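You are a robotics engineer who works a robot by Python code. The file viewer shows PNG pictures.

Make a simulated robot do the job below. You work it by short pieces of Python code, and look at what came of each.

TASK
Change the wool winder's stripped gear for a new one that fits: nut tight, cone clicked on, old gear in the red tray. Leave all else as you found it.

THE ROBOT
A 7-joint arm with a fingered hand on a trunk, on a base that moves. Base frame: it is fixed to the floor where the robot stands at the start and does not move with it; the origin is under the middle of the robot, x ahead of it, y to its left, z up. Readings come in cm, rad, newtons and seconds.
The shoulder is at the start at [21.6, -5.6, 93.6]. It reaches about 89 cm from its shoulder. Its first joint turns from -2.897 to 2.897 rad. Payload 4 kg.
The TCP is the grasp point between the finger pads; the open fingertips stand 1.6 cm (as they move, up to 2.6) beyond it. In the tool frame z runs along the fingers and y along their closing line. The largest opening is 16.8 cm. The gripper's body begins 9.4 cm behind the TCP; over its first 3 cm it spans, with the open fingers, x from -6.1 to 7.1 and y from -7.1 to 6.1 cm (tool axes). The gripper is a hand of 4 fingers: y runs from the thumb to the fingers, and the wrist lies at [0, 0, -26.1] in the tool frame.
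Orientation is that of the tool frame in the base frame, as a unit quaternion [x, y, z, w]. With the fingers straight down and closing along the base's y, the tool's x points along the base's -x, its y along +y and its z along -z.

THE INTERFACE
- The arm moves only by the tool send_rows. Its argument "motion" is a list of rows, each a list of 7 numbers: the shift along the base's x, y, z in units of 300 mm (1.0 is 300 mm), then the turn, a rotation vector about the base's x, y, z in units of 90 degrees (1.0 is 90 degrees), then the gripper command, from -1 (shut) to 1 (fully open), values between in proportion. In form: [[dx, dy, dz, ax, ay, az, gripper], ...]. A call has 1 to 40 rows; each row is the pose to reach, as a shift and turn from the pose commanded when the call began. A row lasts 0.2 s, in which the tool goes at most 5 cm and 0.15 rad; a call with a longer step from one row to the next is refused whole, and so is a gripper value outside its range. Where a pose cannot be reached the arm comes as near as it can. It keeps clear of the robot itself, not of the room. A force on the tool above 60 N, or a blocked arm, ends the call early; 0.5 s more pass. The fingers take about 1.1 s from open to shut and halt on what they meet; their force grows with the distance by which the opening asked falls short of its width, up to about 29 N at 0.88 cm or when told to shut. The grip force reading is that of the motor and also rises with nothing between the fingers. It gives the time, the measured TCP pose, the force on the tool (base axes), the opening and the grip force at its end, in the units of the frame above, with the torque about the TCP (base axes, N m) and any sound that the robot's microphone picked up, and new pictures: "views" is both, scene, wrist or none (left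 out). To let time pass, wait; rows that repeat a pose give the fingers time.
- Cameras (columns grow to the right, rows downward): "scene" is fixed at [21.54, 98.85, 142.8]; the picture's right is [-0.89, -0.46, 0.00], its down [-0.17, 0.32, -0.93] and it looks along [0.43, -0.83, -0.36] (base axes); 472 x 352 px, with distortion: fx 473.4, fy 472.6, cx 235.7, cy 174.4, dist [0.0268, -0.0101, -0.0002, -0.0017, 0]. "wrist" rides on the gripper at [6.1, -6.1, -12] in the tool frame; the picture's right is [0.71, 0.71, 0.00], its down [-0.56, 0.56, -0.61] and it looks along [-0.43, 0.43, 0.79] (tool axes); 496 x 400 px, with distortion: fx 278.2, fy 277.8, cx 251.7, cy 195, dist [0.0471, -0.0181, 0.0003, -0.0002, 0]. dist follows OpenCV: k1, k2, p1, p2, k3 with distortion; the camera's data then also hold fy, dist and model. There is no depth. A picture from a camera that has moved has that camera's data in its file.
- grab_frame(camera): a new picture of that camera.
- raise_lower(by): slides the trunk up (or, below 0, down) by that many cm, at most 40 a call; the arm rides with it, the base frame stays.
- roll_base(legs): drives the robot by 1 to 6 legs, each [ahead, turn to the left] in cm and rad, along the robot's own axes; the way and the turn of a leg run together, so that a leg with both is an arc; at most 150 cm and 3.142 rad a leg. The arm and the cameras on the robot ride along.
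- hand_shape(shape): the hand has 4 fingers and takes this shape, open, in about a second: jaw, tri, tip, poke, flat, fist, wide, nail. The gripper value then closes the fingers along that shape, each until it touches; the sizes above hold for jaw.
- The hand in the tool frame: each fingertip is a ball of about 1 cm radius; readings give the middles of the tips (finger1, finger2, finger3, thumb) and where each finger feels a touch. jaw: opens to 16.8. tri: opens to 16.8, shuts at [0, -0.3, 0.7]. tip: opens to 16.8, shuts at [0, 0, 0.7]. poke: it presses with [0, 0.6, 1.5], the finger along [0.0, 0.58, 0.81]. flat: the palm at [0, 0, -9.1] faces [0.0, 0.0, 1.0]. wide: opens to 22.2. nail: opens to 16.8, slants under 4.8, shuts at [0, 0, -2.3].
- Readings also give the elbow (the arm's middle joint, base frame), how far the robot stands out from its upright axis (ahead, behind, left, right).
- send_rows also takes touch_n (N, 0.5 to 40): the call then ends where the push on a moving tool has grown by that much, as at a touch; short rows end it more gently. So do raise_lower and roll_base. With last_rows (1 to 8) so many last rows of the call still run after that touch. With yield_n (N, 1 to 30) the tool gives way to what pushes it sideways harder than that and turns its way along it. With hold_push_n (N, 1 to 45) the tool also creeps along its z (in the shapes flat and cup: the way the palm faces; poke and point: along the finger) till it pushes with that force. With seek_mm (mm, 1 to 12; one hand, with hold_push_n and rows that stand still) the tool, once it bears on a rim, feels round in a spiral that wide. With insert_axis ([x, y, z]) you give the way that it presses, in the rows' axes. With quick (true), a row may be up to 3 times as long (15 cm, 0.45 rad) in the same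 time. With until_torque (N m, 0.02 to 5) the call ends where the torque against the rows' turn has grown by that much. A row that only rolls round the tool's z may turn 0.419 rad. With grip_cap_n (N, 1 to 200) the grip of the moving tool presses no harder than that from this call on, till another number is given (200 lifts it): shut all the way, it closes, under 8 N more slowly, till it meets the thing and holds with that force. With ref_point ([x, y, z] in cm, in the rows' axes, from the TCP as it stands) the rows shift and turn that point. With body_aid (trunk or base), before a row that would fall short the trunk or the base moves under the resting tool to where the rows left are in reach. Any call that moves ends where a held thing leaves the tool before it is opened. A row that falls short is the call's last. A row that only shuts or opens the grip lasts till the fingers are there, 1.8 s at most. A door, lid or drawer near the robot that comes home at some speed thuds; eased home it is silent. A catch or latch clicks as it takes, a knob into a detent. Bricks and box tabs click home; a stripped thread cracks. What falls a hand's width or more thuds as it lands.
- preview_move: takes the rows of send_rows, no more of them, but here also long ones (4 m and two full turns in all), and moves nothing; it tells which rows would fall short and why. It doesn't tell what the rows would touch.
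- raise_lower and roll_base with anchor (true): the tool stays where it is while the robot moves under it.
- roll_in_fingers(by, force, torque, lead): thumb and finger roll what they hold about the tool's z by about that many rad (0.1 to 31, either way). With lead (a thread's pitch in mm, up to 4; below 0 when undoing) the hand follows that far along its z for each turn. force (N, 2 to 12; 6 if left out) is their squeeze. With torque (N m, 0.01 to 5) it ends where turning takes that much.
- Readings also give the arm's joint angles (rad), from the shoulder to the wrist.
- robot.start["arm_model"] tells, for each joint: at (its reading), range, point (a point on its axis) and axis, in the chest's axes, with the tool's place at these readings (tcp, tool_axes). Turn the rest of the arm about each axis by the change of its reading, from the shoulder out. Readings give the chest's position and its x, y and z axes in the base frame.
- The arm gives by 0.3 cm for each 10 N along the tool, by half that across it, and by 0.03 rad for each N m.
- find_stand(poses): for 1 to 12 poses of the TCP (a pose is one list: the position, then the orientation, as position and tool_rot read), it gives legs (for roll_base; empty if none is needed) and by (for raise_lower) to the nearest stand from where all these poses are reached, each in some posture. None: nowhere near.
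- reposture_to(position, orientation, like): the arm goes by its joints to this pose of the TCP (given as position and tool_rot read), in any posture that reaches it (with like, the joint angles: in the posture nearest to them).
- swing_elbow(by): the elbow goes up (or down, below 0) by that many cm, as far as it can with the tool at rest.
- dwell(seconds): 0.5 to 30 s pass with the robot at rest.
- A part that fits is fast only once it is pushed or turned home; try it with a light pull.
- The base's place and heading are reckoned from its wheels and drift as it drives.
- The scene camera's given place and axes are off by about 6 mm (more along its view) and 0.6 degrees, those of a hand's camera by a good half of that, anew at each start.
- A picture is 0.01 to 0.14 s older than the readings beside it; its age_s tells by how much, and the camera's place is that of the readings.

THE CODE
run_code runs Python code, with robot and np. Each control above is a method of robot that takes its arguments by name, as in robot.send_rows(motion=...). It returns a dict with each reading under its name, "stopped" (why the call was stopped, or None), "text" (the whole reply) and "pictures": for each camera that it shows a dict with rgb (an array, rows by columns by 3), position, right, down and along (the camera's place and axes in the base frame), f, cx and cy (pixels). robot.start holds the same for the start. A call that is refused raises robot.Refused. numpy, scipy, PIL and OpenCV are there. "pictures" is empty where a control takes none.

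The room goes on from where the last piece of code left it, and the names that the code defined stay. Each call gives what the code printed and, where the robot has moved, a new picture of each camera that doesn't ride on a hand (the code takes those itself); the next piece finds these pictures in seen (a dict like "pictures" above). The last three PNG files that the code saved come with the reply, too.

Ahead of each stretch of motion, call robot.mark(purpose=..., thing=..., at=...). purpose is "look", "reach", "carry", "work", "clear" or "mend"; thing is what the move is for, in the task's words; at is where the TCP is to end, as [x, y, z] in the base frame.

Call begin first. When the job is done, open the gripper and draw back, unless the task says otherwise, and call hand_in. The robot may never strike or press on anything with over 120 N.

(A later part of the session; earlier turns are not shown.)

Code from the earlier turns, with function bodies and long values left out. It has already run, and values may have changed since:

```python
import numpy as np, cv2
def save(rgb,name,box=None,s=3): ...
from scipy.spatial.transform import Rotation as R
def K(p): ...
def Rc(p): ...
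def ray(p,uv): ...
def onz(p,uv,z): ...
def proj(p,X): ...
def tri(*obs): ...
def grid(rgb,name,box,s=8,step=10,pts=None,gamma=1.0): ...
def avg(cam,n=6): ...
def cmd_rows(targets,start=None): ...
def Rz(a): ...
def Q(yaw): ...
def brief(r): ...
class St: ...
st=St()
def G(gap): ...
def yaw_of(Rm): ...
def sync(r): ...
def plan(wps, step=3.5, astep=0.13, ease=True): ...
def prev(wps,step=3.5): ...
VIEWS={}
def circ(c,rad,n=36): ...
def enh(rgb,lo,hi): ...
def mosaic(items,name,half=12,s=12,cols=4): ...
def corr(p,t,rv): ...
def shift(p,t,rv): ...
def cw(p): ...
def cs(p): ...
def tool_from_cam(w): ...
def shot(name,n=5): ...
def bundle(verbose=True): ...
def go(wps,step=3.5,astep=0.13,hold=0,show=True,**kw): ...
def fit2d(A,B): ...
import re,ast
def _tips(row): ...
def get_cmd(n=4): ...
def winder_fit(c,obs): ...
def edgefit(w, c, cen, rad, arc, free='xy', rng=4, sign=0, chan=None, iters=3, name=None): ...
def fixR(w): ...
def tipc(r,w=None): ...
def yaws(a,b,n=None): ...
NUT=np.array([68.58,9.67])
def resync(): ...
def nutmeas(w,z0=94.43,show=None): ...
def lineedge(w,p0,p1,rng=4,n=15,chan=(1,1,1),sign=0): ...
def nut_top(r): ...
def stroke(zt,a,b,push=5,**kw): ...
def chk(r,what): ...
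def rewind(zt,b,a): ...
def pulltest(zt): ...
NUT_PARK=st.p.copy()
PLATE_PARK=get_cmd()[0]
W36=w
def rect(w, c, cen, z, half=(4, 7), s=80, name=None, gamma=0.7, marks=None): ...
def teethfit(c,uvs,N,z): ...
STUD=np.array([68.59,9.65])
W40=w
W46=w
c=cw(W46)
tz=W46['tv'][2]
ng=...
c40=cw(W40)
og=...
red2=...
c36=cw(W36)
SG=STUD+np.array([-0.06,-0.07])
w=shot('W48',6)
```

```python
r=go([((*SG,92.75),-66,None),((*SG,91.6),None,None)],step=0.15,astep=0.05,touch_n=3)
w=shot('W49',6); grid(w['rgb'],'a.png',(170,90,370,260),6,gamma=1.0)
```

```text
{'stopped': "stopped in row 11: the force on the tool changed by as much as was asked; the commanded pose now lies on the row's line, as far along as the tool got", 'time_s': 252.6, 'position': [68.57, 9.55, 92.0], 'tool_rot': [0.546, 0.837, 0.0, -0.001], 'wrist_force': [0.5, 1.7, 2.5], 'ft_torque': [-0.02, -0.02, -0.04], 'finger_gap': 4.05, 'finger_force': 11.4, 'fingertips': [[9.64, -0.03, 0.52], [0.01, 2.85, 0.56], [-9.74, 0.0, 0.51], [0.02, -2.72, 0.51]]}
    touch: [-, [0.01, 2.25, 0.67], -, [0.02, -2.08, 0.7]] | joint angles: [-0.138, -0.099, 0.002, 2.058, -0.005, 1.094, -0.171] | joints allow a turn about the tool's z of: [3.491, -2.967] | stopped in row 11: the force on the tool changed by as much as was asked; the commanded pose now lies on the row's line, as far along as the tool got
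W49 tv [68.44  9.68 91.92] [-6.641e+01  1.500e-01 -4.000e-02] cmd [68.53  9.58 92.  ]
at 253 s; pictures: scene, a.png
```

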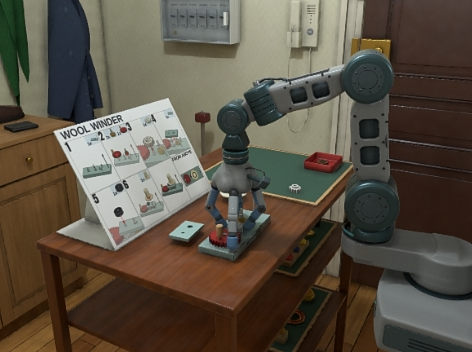

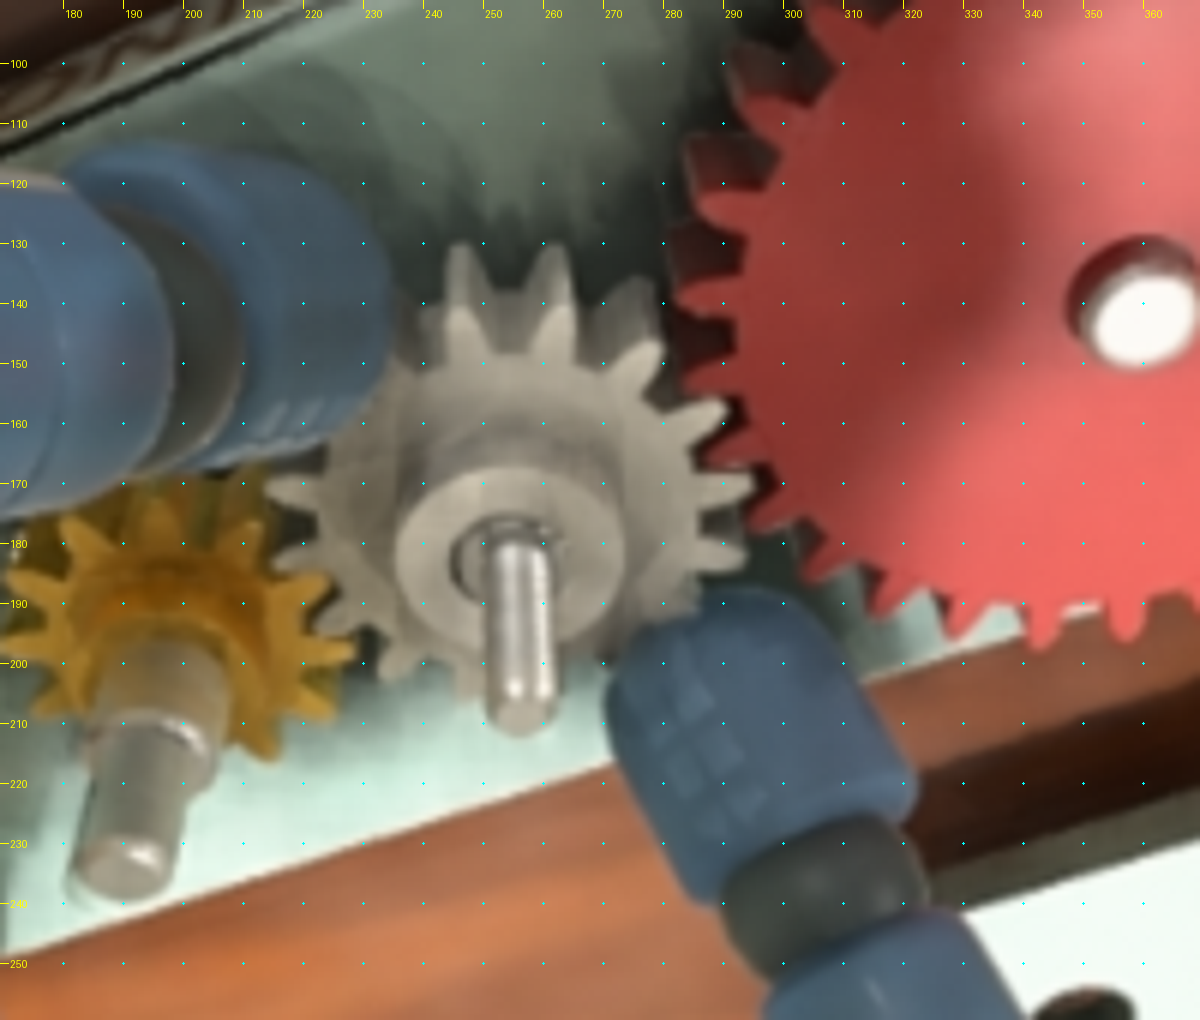

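```python
robot.mark(purpose='clear',thing='new gear',at=[68.6,9.7,98])
st.p=get_cmd()[0]
r=go([(None,None,G(4.4)),(None,None,G(5.3))],hold=1,show=False)
r=go([((*SG,93.8),None,None),((68.6,9.7,96.5),-54,G(7)),((68.6,9.7,98),-43,G(10))],step=1.8,show=False); chk(r,'up')
r=robot.hand_shape(shape='jaw'); st.g=1; st.last=r
w=shot('W50',8); W50=w
grid(w['rgb'],'a.png',(170,70,350,190),7)
```

```text
W50 tv [68.57  9.69 97.94] [-43.28  -0.14  -0.16] cmd [68.6  9.7 98. ]
at 257 s; pictures: scene, a.png
```

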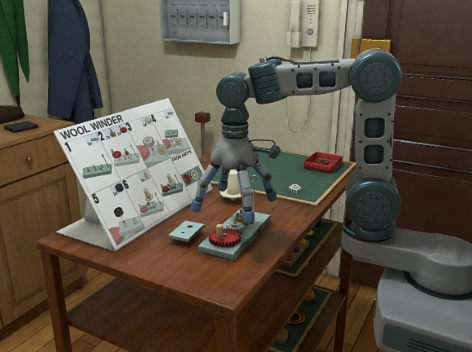

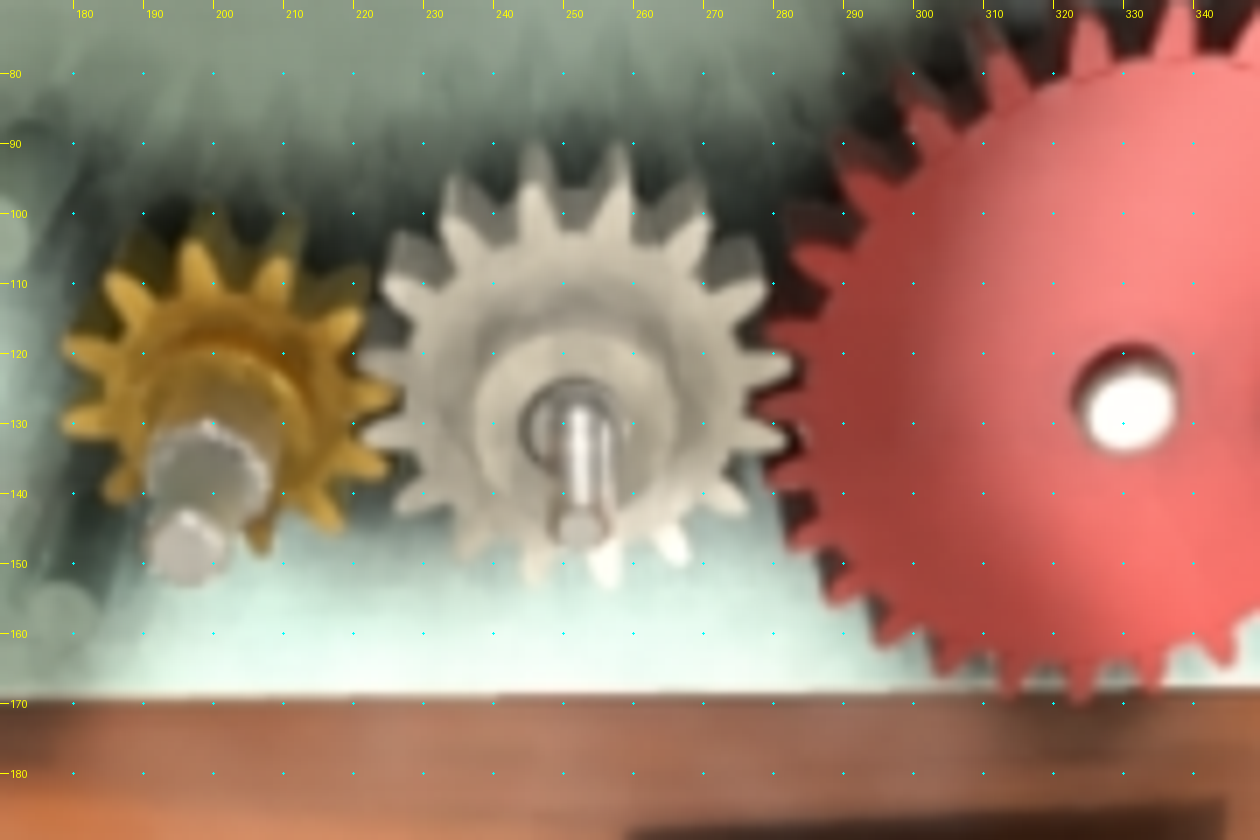

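```python
robot.mark(purpose='reach',thing='cover plate',at=PLATE_PARK.tolist())
PP=PLATE_PARK[:2]
r=go([((72,11.3,98.6),-42,G(13)),((77.5,14.3,97.5),-40,G(10)),((*PP,94.5),None,G(9.7)),((*PP,91.8),None,None)],step=2.8,show=False); chk(r,'to plate')
r=go([((*PP,90.4),None,None)],step=0.45,touch_n=4,show=False); chk(r,'down')
r=go([(None,None,G(6.5))],hold=1,grip_cap_n=12)
robot.mark(purpose='carry',thing='cover plate',at=[68.7,7.75,93.15])
r=go([((*PP,92.5),None,None)],step=1,show=False); chk(r,'lift')
w=shot('W51',6); save(np.hstack([VIEWS['W33']['rgb'][70:260,140:370],w['rgb'][70:260,140:370]]),'a.png',None,2.8)
```

```text
{'stopped': None, 'time_s': 261.2, 'position': [79.07, 14.96, 90.34], 'tool_rot': [0.346, 0.938, -0.002, 0.001], 'wrist_force': [0.6, -0.6, -0.6], 'ft_torque': [0.01, -0.03, 0.02], 'finger_gap': 7.55, 'finger_force': 11.7, 'fingertips': [[4.58, 0.01, 0.58], [-0.02, 4.75, 0.57], [-4.65, 0.0, 0.64], [0.08, -4.61, 0.63]]}
    mean force: [-0.02, -0.01, -0.01] | touch: [[4.11, 0.5, 0.62], [0.49, 4.18, 0.67], [-4.18, -0.49, 0.67], [-0.48, -4.11, 0.5]] | joint angles: [-0.138, -0.171, 0.436, 1.541, 0.0, 1.173, -0.557] | joints allow a turn about the tool's z of: [3.84, -2.618]
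W51 tv [78.85 15.06 92.41] [-40.49  -0.14  -0.23] cmd [79.01 15.   92.5 ]
at 262 s; pictures: scene, a.png
```

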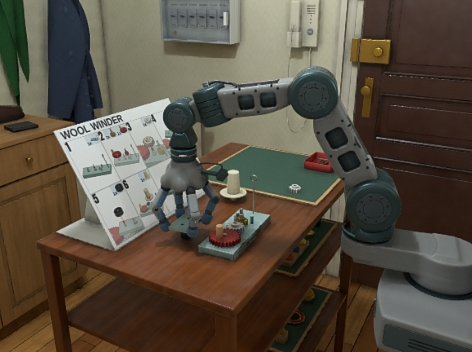

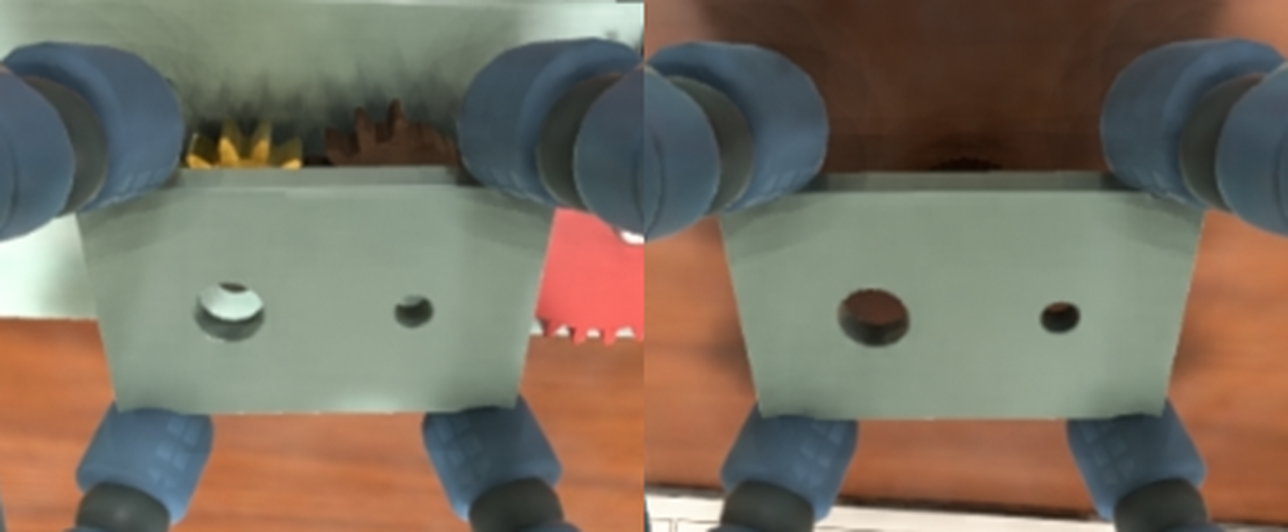

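```python
PL2=np.array([68.69,7.76])
r=go([((78.5,14.7,95.5),None,None),((75,12,98),None,None),((70.5,9,98),-41,None),((*PL2,97),-41.3,None),((*PL2,95.5),None,None)],step=2.4,hold=1); chk(r,'carry')
w=shot('W52',8); W52=w
grid(w['rgb'],'a.png',(70,30,470,230),3,step=20)
grid(W32['rgb'] if 'W32' in globals() else VIEWS['W32']['rgb'],'b.png',(195,155,315,215),9)
grid(w['rgb'],'c.png',(195,155,315,215),9)
```

```text
{'stopped': None, 'time_s': 264.8, 'position': [68.67, 7.71, 95.54], 'tool_rot': [0.354, 0.935, -0.001, 0.002], 'wrist_force': [0.6, -0.3, -0.8], 'ft_torque': [0.01, 0.02, -0.04], 'finger_gap': 7.55, 'finger_force': 11.8, 'fingertips': [[4.58, 0.01, 0.58], [-0.03, 4.62, 0.69], [-4.65, 0.0, 0.64], [0.08, -4.61, 0.63]]}
    touch: [[4.04, 0.58, 0.62], [0.5, 4.24, 0.61], [-4.29, -0.42, 0.57], [-0.55, -4.09, 0.57]] | joint angles: [-0.038, -0.201, -0.04, 1.981, 0.007, 1.211, -0.613] | joints allow a turn about the tool's z of: [3.84, -2.618]
W52 tv [68.85  7.65 95.3 ] [-41.55  -0.14  -0.27] cmd [68.69  7.76 95.5 ]
at 265 s; pictures: scene, a.png, b.png, c.png
```

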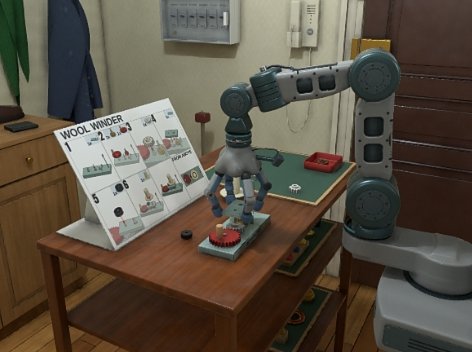

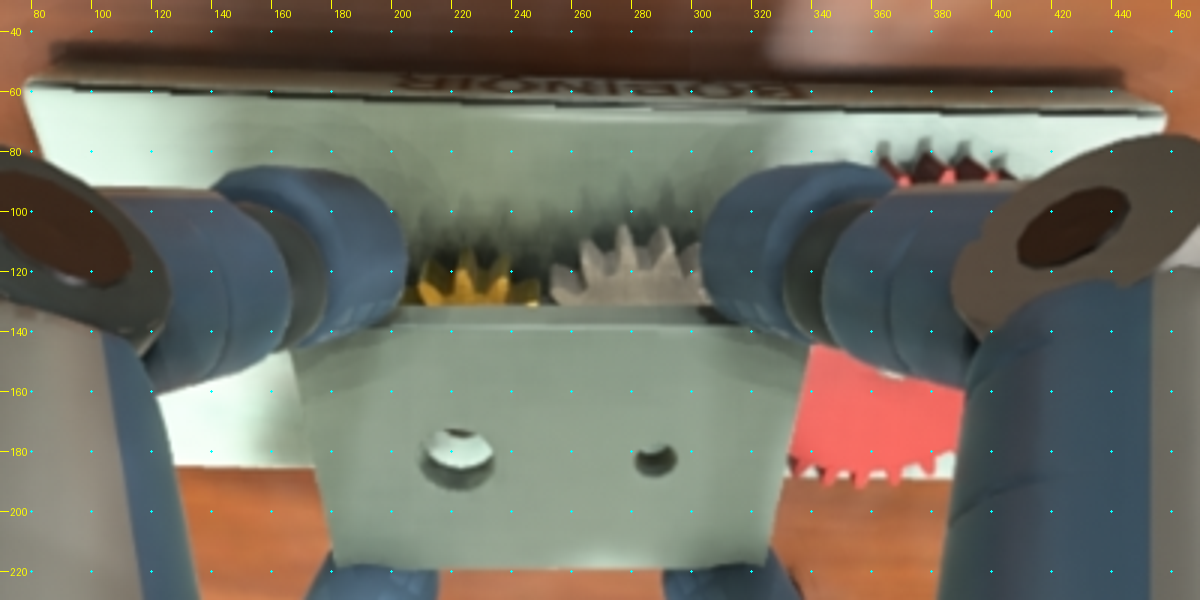

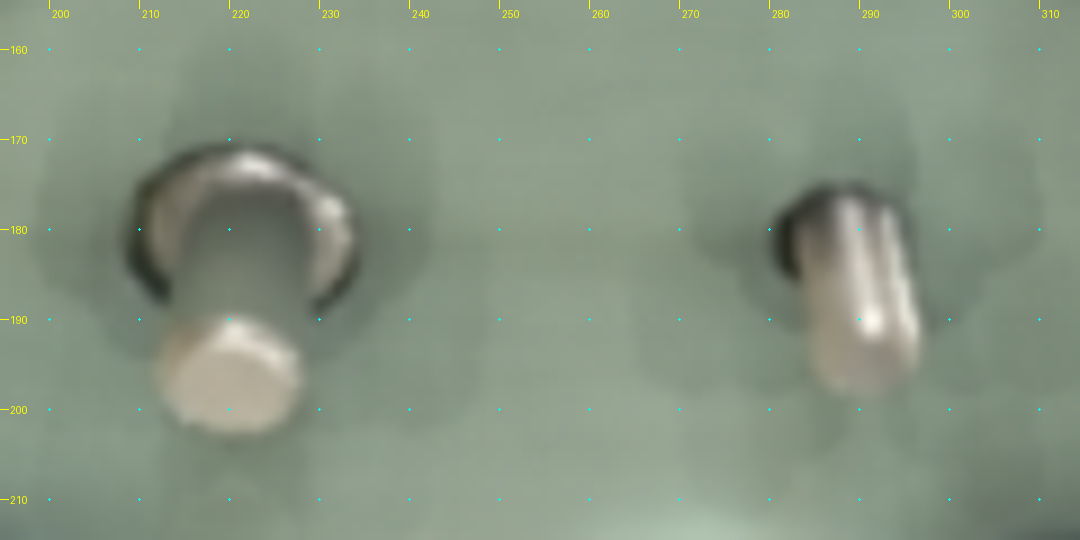

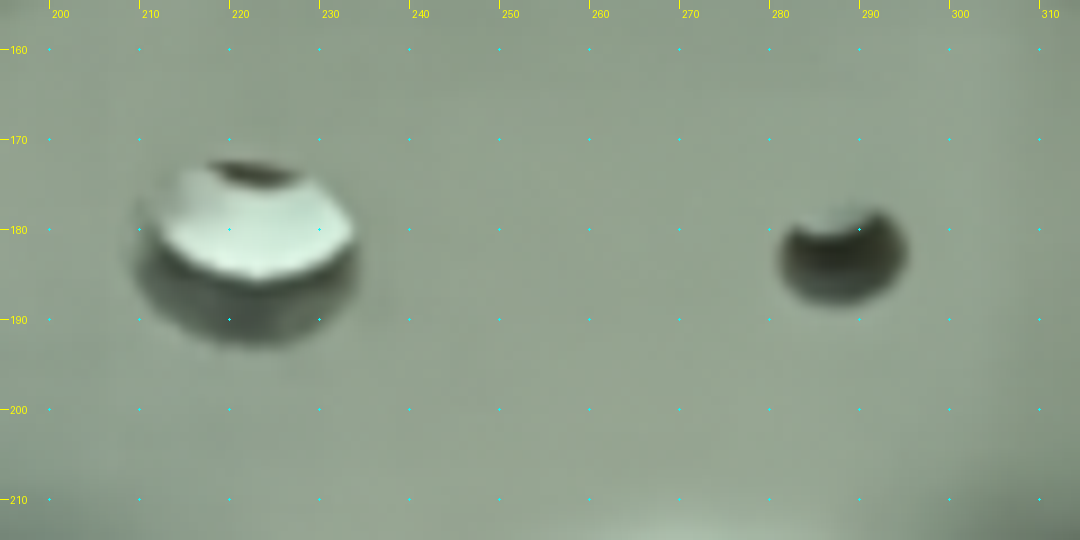

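```python
r=go([((*PL2,94.1),None,None)],step=0.15,touch_n=2.5)
w=shot('W53',8); grid(w['rgb'],'c.png',(195,155,315,215),9)
```

```text
{'stopped': None, 'time_s': 267.2, 'position': [68.72, 7.68, 94.16], 'tool_rot': [0.354, 0.935, -0.001, 0.002], 'wrist_force': [0.6, 0.7, -1.5], 'ft_torque': [-0.01, 0.03, 0.01], 'finger_gap': 7.55, 'finger_force': 11.6, 'fingertips': [[4.58, 0.01, 0.58], [-0.03, 4.62, 0.69], [-4.61, -0.01, 0.54], [0.08, -4.61, 0.63]]}
    touch: [[4.15, 0.46, 0.56], [0.46, 4.29, 0.57], [-4.14, -0.41, 0.67], [-0.47, -4.08, 0.57]] | joint angles: [-0.037, -0.201, -0.026, 2.012, 0.005, 1.164, -0.613] | joints allow a turn about the tool's z of: [3.84, -2.618]
W53 tv [68.77  7.83 94.11] [-41.51  -0.08  -0.19] cmd [68.69  7.76 94.1 ]
at 267 s; pictures: scene, c.png
```

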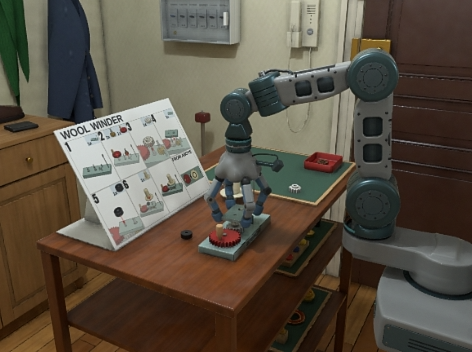

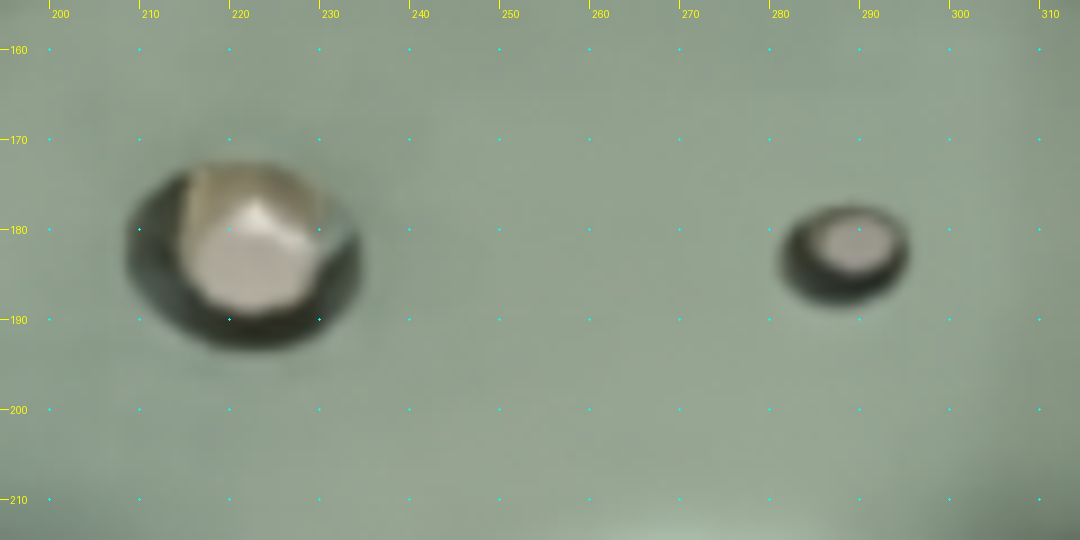

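```python
PL2=np.array([68.62,7.8])
r=go([((*PL2,93.95),None,None),((*PL2,92.6),None,None)],step=0.15,touch_n=3)
w=shot('W54',8); grid(w['rgb'],'c.png',(195,155,315,215),9); save(w['rgb'],'a.png',None,2)
```

```text
{'stopped': "stopped in row 11: the force on the tool changed by as much as was asked; the commanded pose now lies on the row's line, as far along as the tool got", 'time_s': 270.0, 'position': [68.71, 7.78, 92.89], 'tool_rot': [0.354, 0.935, -0.001, 0.002], 'wrist_force': [0.8, 1.0, 2.4], 'ft_torque': [-0.04, -0.02, 0.0], 'finger_gap': 7.55, 'finger_force': 11.9, 'fingertips': [[4.58, 0.01, 0.58], [-0.03, 4.62, 0.69], [-4.76, 0.02, 0.62], [0.08, -4.61, 0.63]]}
    touch: [[4.14, 0.53, 0.59], [0.47, 4.22, 0.6], [-4.22, -0.5, 0.62], [-0.43, -4.0, 0.61]] | joint angles: [-0.038, -0.204, -0.016, 2.047, 0.007, 1.119, -0.611] | joints allow a turn about the tool's z of: [3.84, -2.618] | stopped in row 11: the force on the tool changed by as much as was asked; the commanded pose now lies on the row's line, as far along as the tool got
W54 tv [68.63  7.87 92.73] [-41.47  -0.22  -0.3 ] cmd [68.62  7.8  92.89]
at 270 s; pictures: scene, c.png, a.png
```

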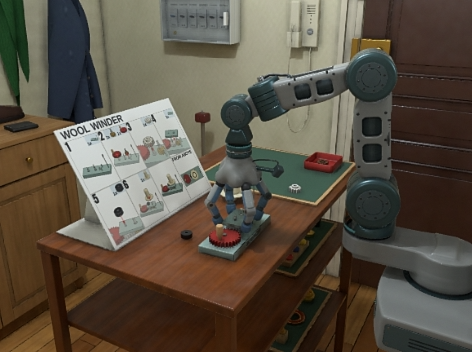

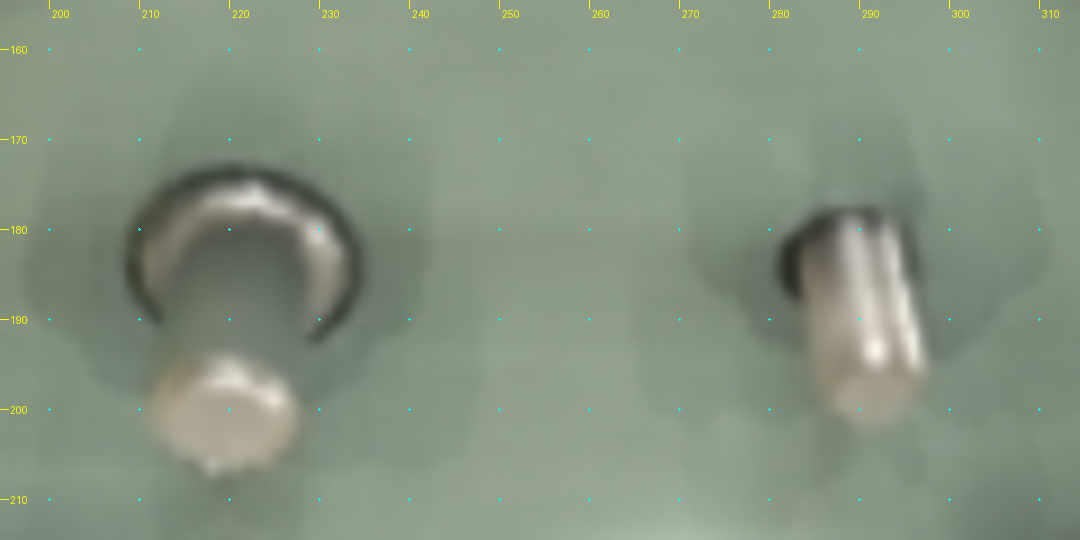

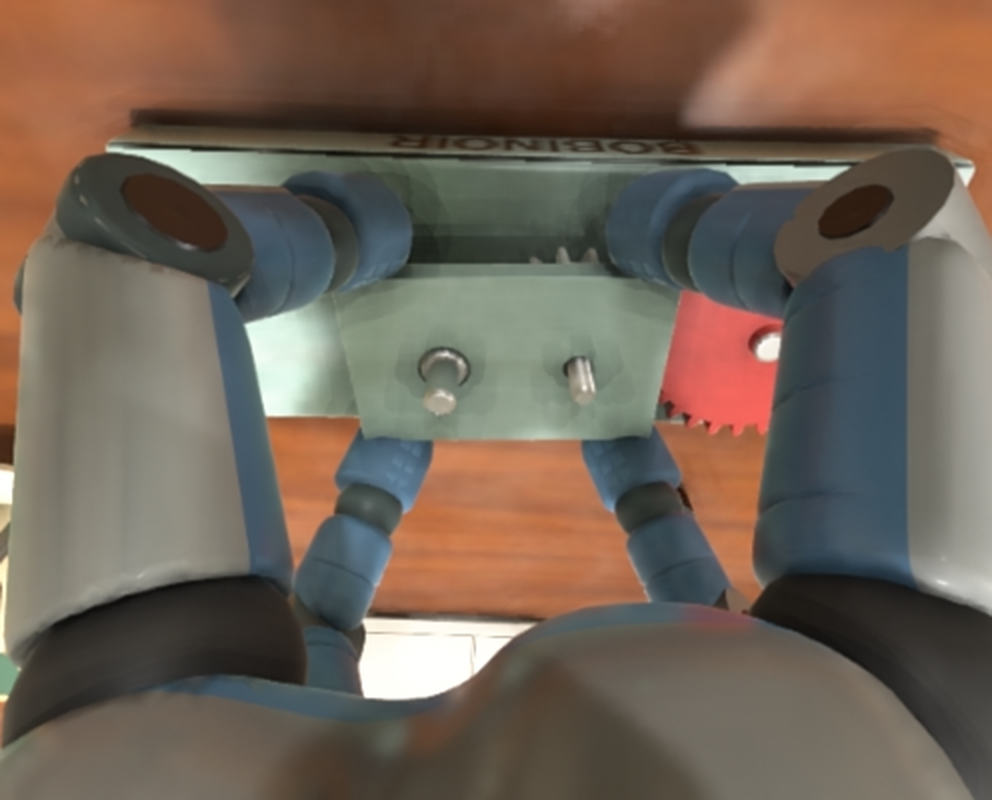

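```python
st.p=get_cmd()[0]; print(st.p)
robot.mark(purpose='clear',thing='cover plate',at=[68.6,7.8,97.5])
r=go([(None,None,G(7.8)),(None,None,G(8.6)),(None,None,G(9.4))],hold=1,show=False)
r=go([((*PL2,97.3),None,None)],step=2.3,show=False); chk(r,'up')
w=shot('W55',6); save(w['rgb'][60:260,130:400],'b.png',None,3.5)
robot.mark(purpose='reach',thing='nut',at=NUT_PARK.tolist())
r=go([((72,10,98.5),-15,G(7)),((77,13.7,97),25,G(5)),((79,15,94),43,G(4.2)),((79,15,91.8),48,None)],step=2.8,astep=0.14,hold=2); chk(r,'to nut')
w=shot('W56',6); c=cw(w)
x,e,E=edgefit(w,c,(79.03,15.02,89.4),1.375,np.arange(93-100,93+100,5),'xy',sign=1); print(x,e)
grid(w['rgb'],'a.png',(190,100,320,220),7,pts=proj(c,circ(x[:3],1.375,18)))
```

```text
[68.621875  7.8      92.8     ]
W55 tv [68.53  7.71 97.29] [-41.56  -0.11  -0.27] cmd [68.62  7.8  97.3 ]
{'stopped': None, 'time_s': 276.0, 'position': [78.92, 14.92, 91.94], 'tool_rot': [-0.406, 0.914, -0.002, 0.002], 'wrist_force': [0.4, -0.5, -0.2], 'ft_torque': [-0.02, 0.0, -0.01], 'finger_gap': 4.26, 'finger_force': 0.1, 'fingertips': [[2.96, -0.02, 0.65], [-0.01, 2.98, 0.66], [-3.02, 0.04, 0.68], [0.0, -3.02, 0.62]]}
    mean force: [0.25, 0.22, -0.72] | joint angles: [0.049, -0.429, 0.45, 1.468, 0.002, 1.23, -2.028] | joints allow a turn about the tool's z of: [5.236, -1.047]
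W56 tv [79.   15.06 91.78] [47.82 -0.33 -0.12] cmd [79.  15.  91.8]
[79.05102178 15.23401013 89.4         1.375     ] 0.581763141663573
at 276 s; pictures: scene, b.png, a.png
```

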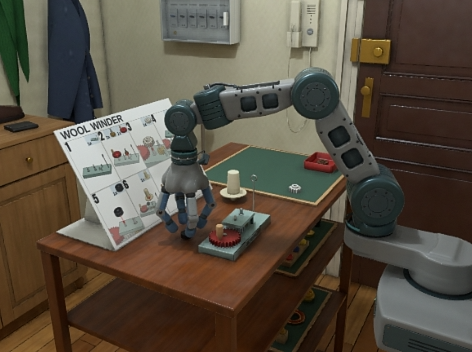

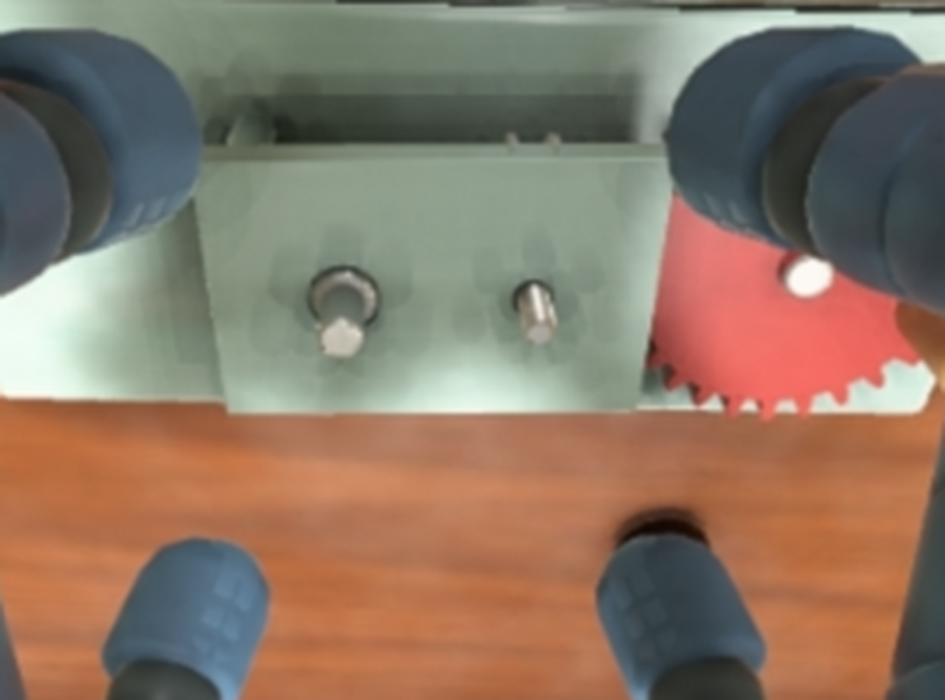

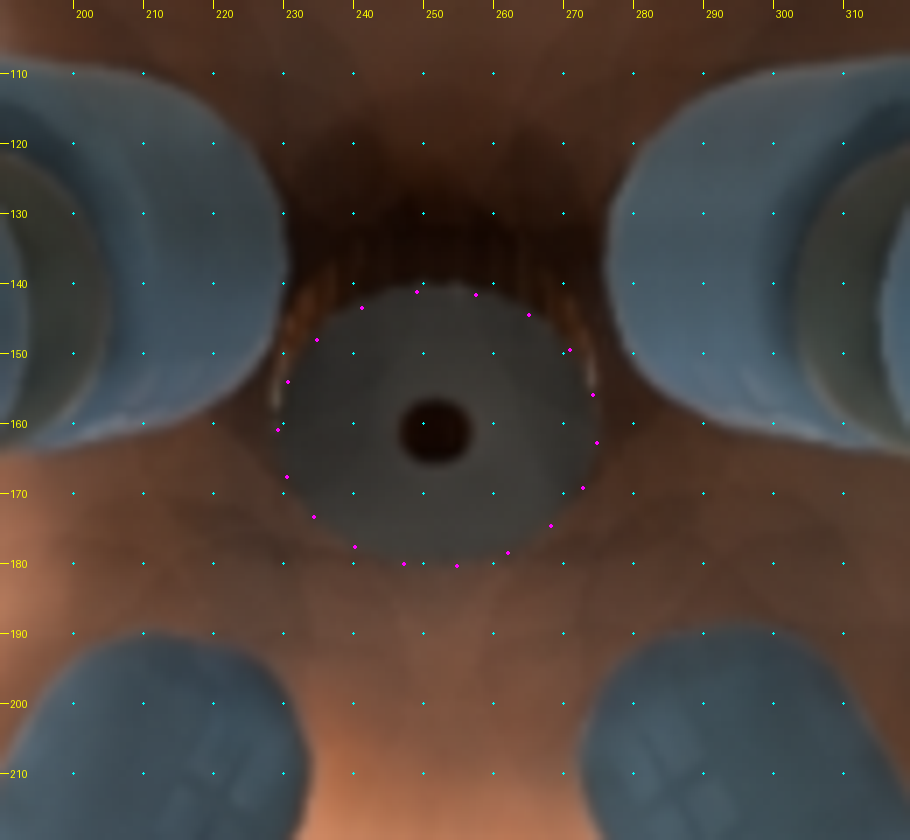

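```python
NP=np.array([79.04,15.08])
r=go([((*NP,89.82),None,G(3.8))],step=0.5,show=False)
r=go([(None,None,G(1.5))],hold=2,grip_cap_n=12)
robot.mark(purpose='carry',thing='nut',at=[*NUT,95.2])
r=go([((*NP,91.5),None,None)],step=0.9,show=False); chk(r,'lift')
r=go([((78.3,14.6,94.8),None,None),((75,12.8,97.6),None,None),((70.5,10.6,98),None,None),((*NUT,97.3),None,None),((*NUT,96.2),None,None)],step=2.3,hold=1); chk(r,'carry')
w=shot('W57',8); W57=w
save(np.hstack([VIEWS['Wp1']['rgb'][80:240,180:330],w['rgb'][80:240,180:330]]),'a.png',None,4.5)
```

```text
{'stopped': None, 'time_s': 278.5, 'position': [79.06, 15.09, 89.84], 'tool_rot': [-0.406, 0.914, -0.002, 0.002], 'wrist_force': [-0.3, -0.6, -0.9], 'ft_torque': [0.0, 0.01, -0.01], 'finger_gap': 2.27, 'finger_force': 11.9, 'fingertips': [[2.0, -0.01, 0.65], [0.01, 2.0, 0.62], [-1.89, -0.03, 0.73], [0.04, -1.97, 0.64]]}
    mean force: [-0.23, 0.01, 0.0] | touch: [[1.25, 0.02, 0.56], [0.06, 1.34, 0.64], [-1.28, -0.01, 0.6], [0.02, -1.27, 0.56]] | joint angles: [0.052, -0.435, 0.478, 1.497, 0.002, 1.171, -2.025] | joints allow a turn about the tool's z of: [5.236, -1.047]
{'stopped': None, 'time_s': 281.9, 'position': [68.55, 9.65, 96.22], 'tool_rot': [-0.404, 0.915, -0.002, 0.001], 'wrist_force': [0.1, 0.1, 0.0], 'ft_torque': [-0.03, 0.0, 0.0], 'finger_gap': 2.27, 'finger_force': 11.8, 'fingertips': [[2.0, -0.01, 0.65], [0.01, 2.0, 0.62], [-1.89, -0.03, 0.73], [0.04, -1.97, 0.64]]}
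    touch: [[1.23, -0.01, 0.69], [0.03, 1.31, 0.61], [-1.33, 0.02, 0.59], [-0.03, -1.29, 0.67]] | joint angles: [0.157, -0.55, 0.01, 1.895, 0.002, 1.243, -2.012] | joints allow a turn about the tool's z of: [5.411, -1.047]
W57 tv [68.62  9.59 96.16] [47.74 -0.26 -0.2 ] cmd [68.58  9.67 96.2 ]
at 282 s; pictures: scene, a.png
```

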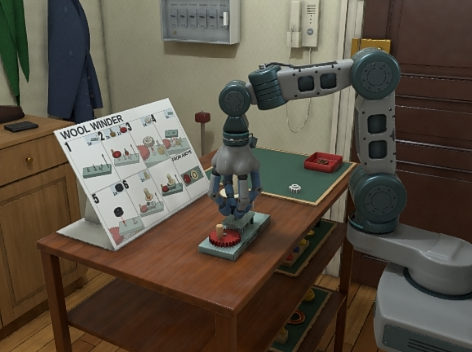

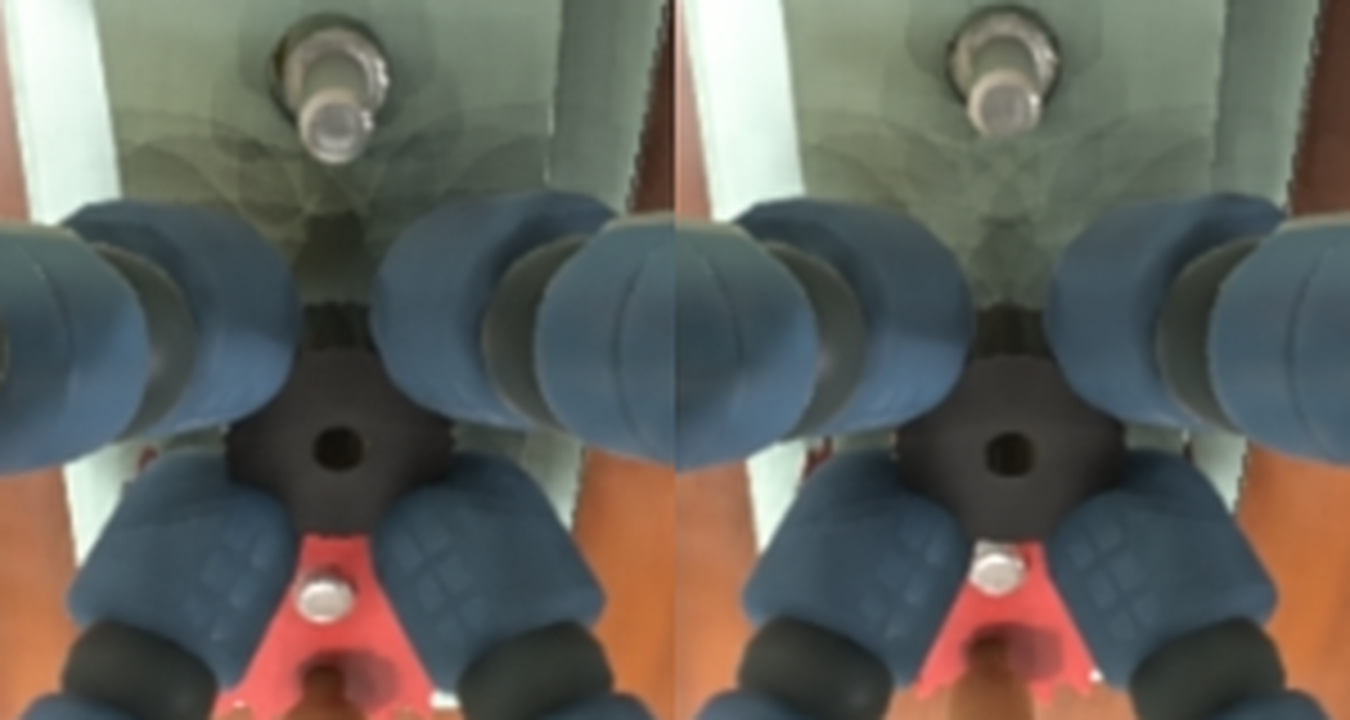

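```python
r=go([((*NUT,95.95),60,None),((*NUT,94.8),None,None)],step=0.12,astep=0.11,touch_n=3)
w=shot('W58',8); save(w['rgb'][80:240,170:340],'a.png',None,5)
```

```text
{'stopped': "stopped in row 13: the force on the tool changed by as much as was asked; the commanded pose now lies on the row's line, as far along as the tool got", 'time_s': 285.2, 'position': [68.69, 9.61, 95.02], 'tool_rot': [-0.499, 0.866, -0.004, 0.004], 'wrist_force': [0.2, 1.5, 2.4], 'ft_torque': [0.0, 0.09, 0.01], 'finger_gap': 2.27, 'finger_force': 12.1, 'fingertips': [[1.96, -0.02, 0.7], [0.01, 2.0, 0.62], [-1.89, -0.03, 0.73], [-0.04, -1.93, 0.6]]}
    touch: [[1.31, 0.0, 0.68], [0.02, 1.28, 0.6], [-1.33, 0.0, 0.69], [0.07, -1.37, 0.61]] | joint angles: [0.188, -0.593, 0.03, 1.918, 0.002, 1.197, -2.211] | joints allow a turn about the tool's z of: [5.585, -0.873] | stopped in row 13: the force on the tool changed by as much as was asked; the commanded pose now lies on the row's line, as far along as the tool got
W58 tv [68.69  9.59 94.97] [ 5.988e+01 -3.900e-01 -1.000e-02] cmd [68.58  9.67 95.02]
at 285 s; pictures: scene, a.png
```

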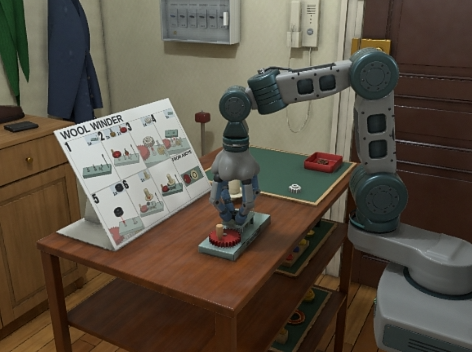

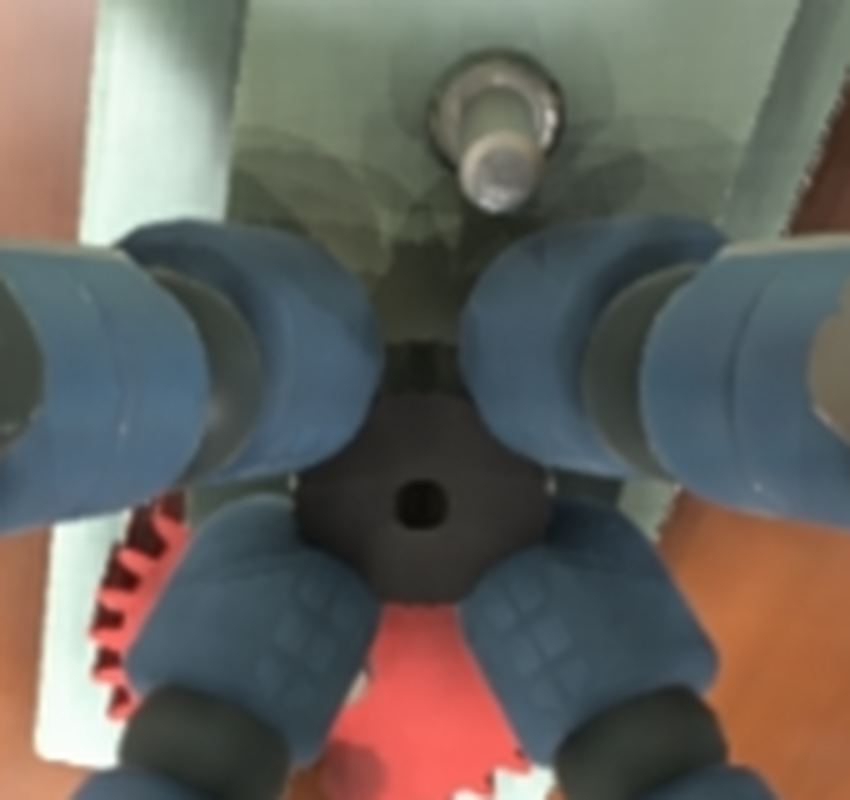

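```python
st.p=get_cmd()[0]; st.R=Q(60); print(st.p)
robot.mark(purpose='work',thing='nut',at=[*NUT,95.6])
r=go([(None,34,None)],astep=0.12,hold_push_n=4,until_torque=0.25); print(resync())
def rewind(zt,b,a,gap=1.6):
    ys=yaws(b,a,int(np.ceil(abs(b-a)/22))); g0=max(st.g,G(2.3))
    r=go([(None,None,g0),((*NUT,zt+2.15),None,None)]+[(None,y,None if i<len(ys)-3 else G(gap)) for i,y in enumerate(ys)],step=1.0,astep=0.41,show=False); chk(r,'rewind')
    print('rewound to',yaw_of(R.from_quat(r['tool_rot'])).round(1),r['position'],r['finger_gap']); return r
def stroke(zt,a,b,push=6,**kw):
    r=go([((*NUT,zt+1.6),None,None)],step=0.6,show=False); chk(r,'down')
    r=go([(None,None,None)]*1+[(None,y,None) for y in yaws(a,b,int(np.ceil(abs(b-a)/22)))],astep=0.41,hold_push_n=push,show=False,**kw)
    p=resync(); m=re.search(r'touch: (.*)',r['text'])
    print(r['stopped'],'cmd z %.2f'%p[2],'+F %.2f'%(p[2]+0.03*r['wrist_force'][2]),r['position'],yaw_of(R.from_quat(r['tool_rot'])).round(1),r['wrist_force'],r['ft_torque'],r['finger_gap'],m and m.group(1),re.findall(r'heard.*',r['text']))
    return r
r=go([(None,None,G(2.7)),(None,None,G(3.2))],hold=1,show=False)
r=rewind(94.72,34,80,gap=2.0)
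w=shot('W59',6); save(enh(w['rgb'][90:230,180:330],0,180),'a.png',None,5)
```

```text
[68.575     9.671875 94.975   ]
{'stopped': None, 'time_s': 286.4, 'position': [68.68, 9.62, 94.99], 'tool_rot': [-0.289, 0.957, -0.002, 0.001], 'wrist_force': [1.5, -1.4, 5.9], 'ft_torque': [0.0, 0.02, 0.01], 'finger_gap': 2.27, 'finger_force': 12.5, 'fingertips': [[1.96, -0.02, 0.7], [0.01, 2.0, 0.62], [-1.98, 0.06, 0.6], [-0.04, -1.93, 0.6]]}
    touch: [[1.3, 0.07, 0.74], [-0.06, 1.27, 0.59], [-1.28, 0.05, 0.73], [-0.1, -1.34, 0.64]] | joint angles: [0.131, -0.513, 0.017, 1.932, 0.005, 1.201, -1.78] | joints allow a turn about the tool's z of: [5.236, -1.222]
[68.58333333  9.67083333 94.825     ]
rewound to [80.2 -0.4 -0.3] [68.53, 9.48, 96.96] 1.89
W59 tv [68.7   9.61 96.92] [80.03 -0.36 -0.19] cmd [68.58  9.67 96.87]
at 291 s; pictures: scene, a.png
```

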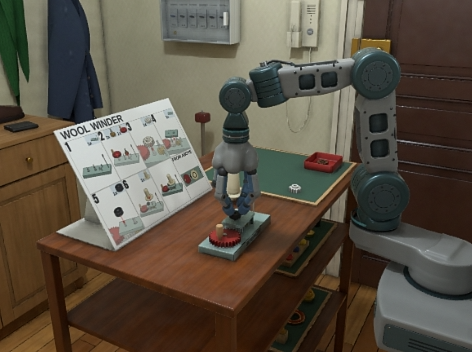

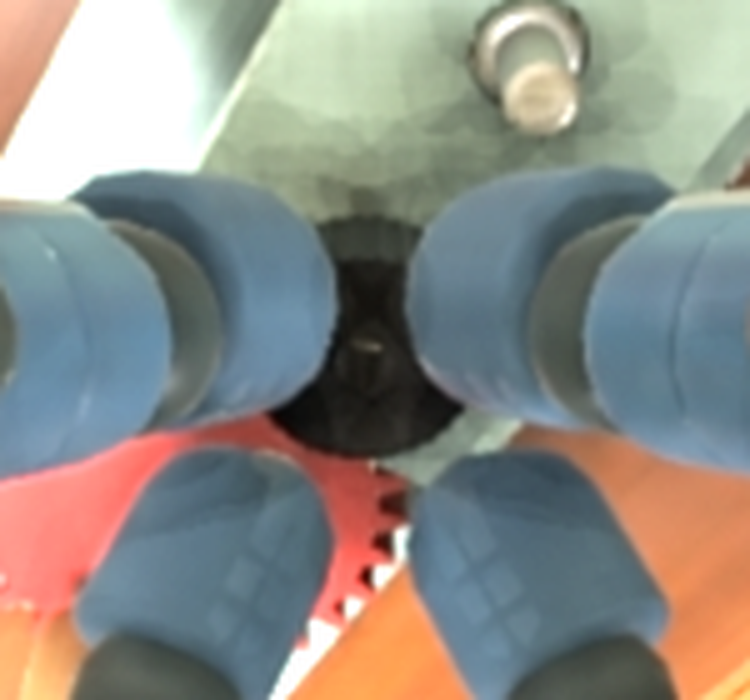

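```python
r=stroke(94.6,80,-220,push=6); chk(r,'stroke')
r=rewind(94.6,-220,80,gap=1.6)
r=stroke(94.6,80,-220,push=6); chk(r,'stroke')
w=shot('W60',6); save(enh(w['rgb'][90:230,180:330],0,180),'a.png',None,5)
```

```text
None cmd z 95.57 +F 95.79 [68.6, 9.58, 95.77] [ 1.398e+02 -1.000e-01  2.000e-01] [-1.6, -2.0, 7.1] [-0.03, 0.01, 0.01] 2.16 [[1.35, 0.02, 1.07], [-0.11, 1.26, 1.1], [-1.31, -0.1, 1.07], [0.11, -1.26, 1.06]] []
rewound to [79.9 -0.3 -0.2] [68.57, 9.63, 96.71] 1.62
None cmd z 95.77 +F 95.96 [68.51, 9.65, 95.91] [139.7  -0.3   0. ] [-0.3, -0.2, 6.5] [-0.03, 0.02, 0.05] 1.61 [[1.33, 0.09, 1.4], [-0.05, 1.34, 1.25], [-1.29, -0.18, 1.31], [0.16, -1.28, 1.36]] []
W60 tv [68.71  9.71 95.84] [ 1.3964e+02 -3.7000e-01  1.1000e-01] cmd [68.57  9.66 95.77]
at 303 s; pictures: scene, a.png
```

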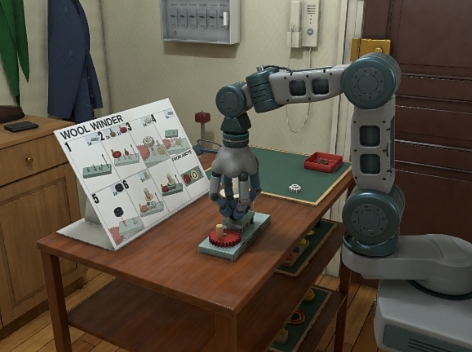

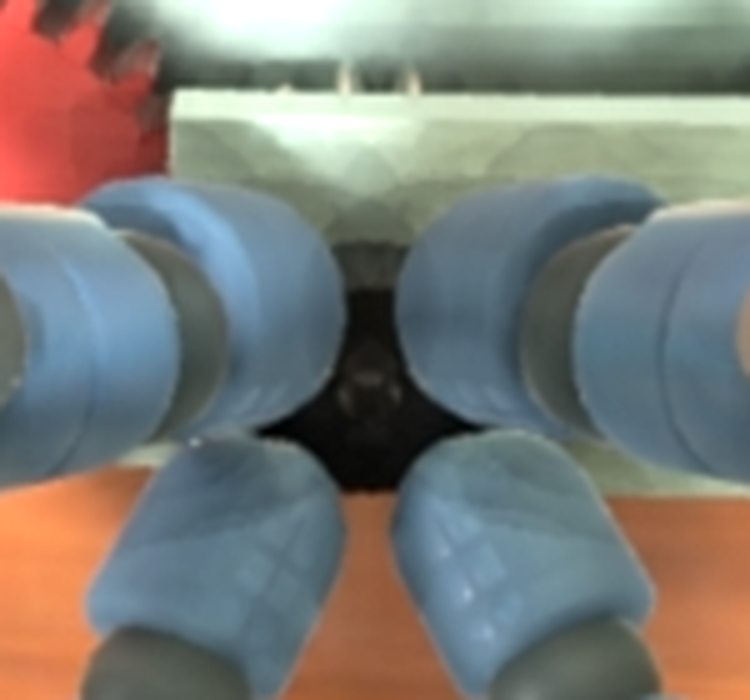

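```python
r=rewind(94.55,-220,80,gap=1.6)
r=stroke(94.5,80,-220,push=6); chk(r,'stroke')
r=rewind(94.45,-220,80,gap=1.6)
r=stroke(94.4,80,-220,push=6); chk(r,'stroke')
w=shot('W61',6); save(enh(np.hstack([VIEWS['W60']['rgb'][90:230,180:330],w['rgb'][90:230,180:330]]),0,180),'a.png',None,4)
```

```text
rewound to [80.  -0.2 -0. ] [68.48, 9.66, 96.69] 1.72
None cmd z 95.69 +F 95.85 [68.49, 9.6, 95.89] [1.398e+02 1.000e-01 1.000e-01] [0.9, -1.4, 5.3] [0.0, 0.0, 0.03] 1.59 [[1.28, 0.0, 1.31], [-0.03, 1.33, 1.21], [-1.24, 0.01, 1.35], [-0.05, -1.38, 1.28]] []
rewound to [80.3 -0.1 -0.2] [68.59, 9.74, 96.75] 1.78
None cmd z 95.69 +F 95.82 [68.55, 9.62, 95.88] [ 1.399e+02 -2.000e-01 -1.000e-01] [-0.3, 0.8, 4.3] [0.01, 0.03, 0.01] 1.68 [[1.36, 0.02, 1.38], [-0.03, 1.44, 1.37], [-1.46, -0.03, 1.34], [0.03, -1.4, 1.41]] []
W61 tv [68.63  9.73 95.64] [ 1.3974e+02 -2.2000e-01 -2.0000e-02] cmd [68.58  9.69 95.69]
at 321 s; pictures: scene, a.png
```

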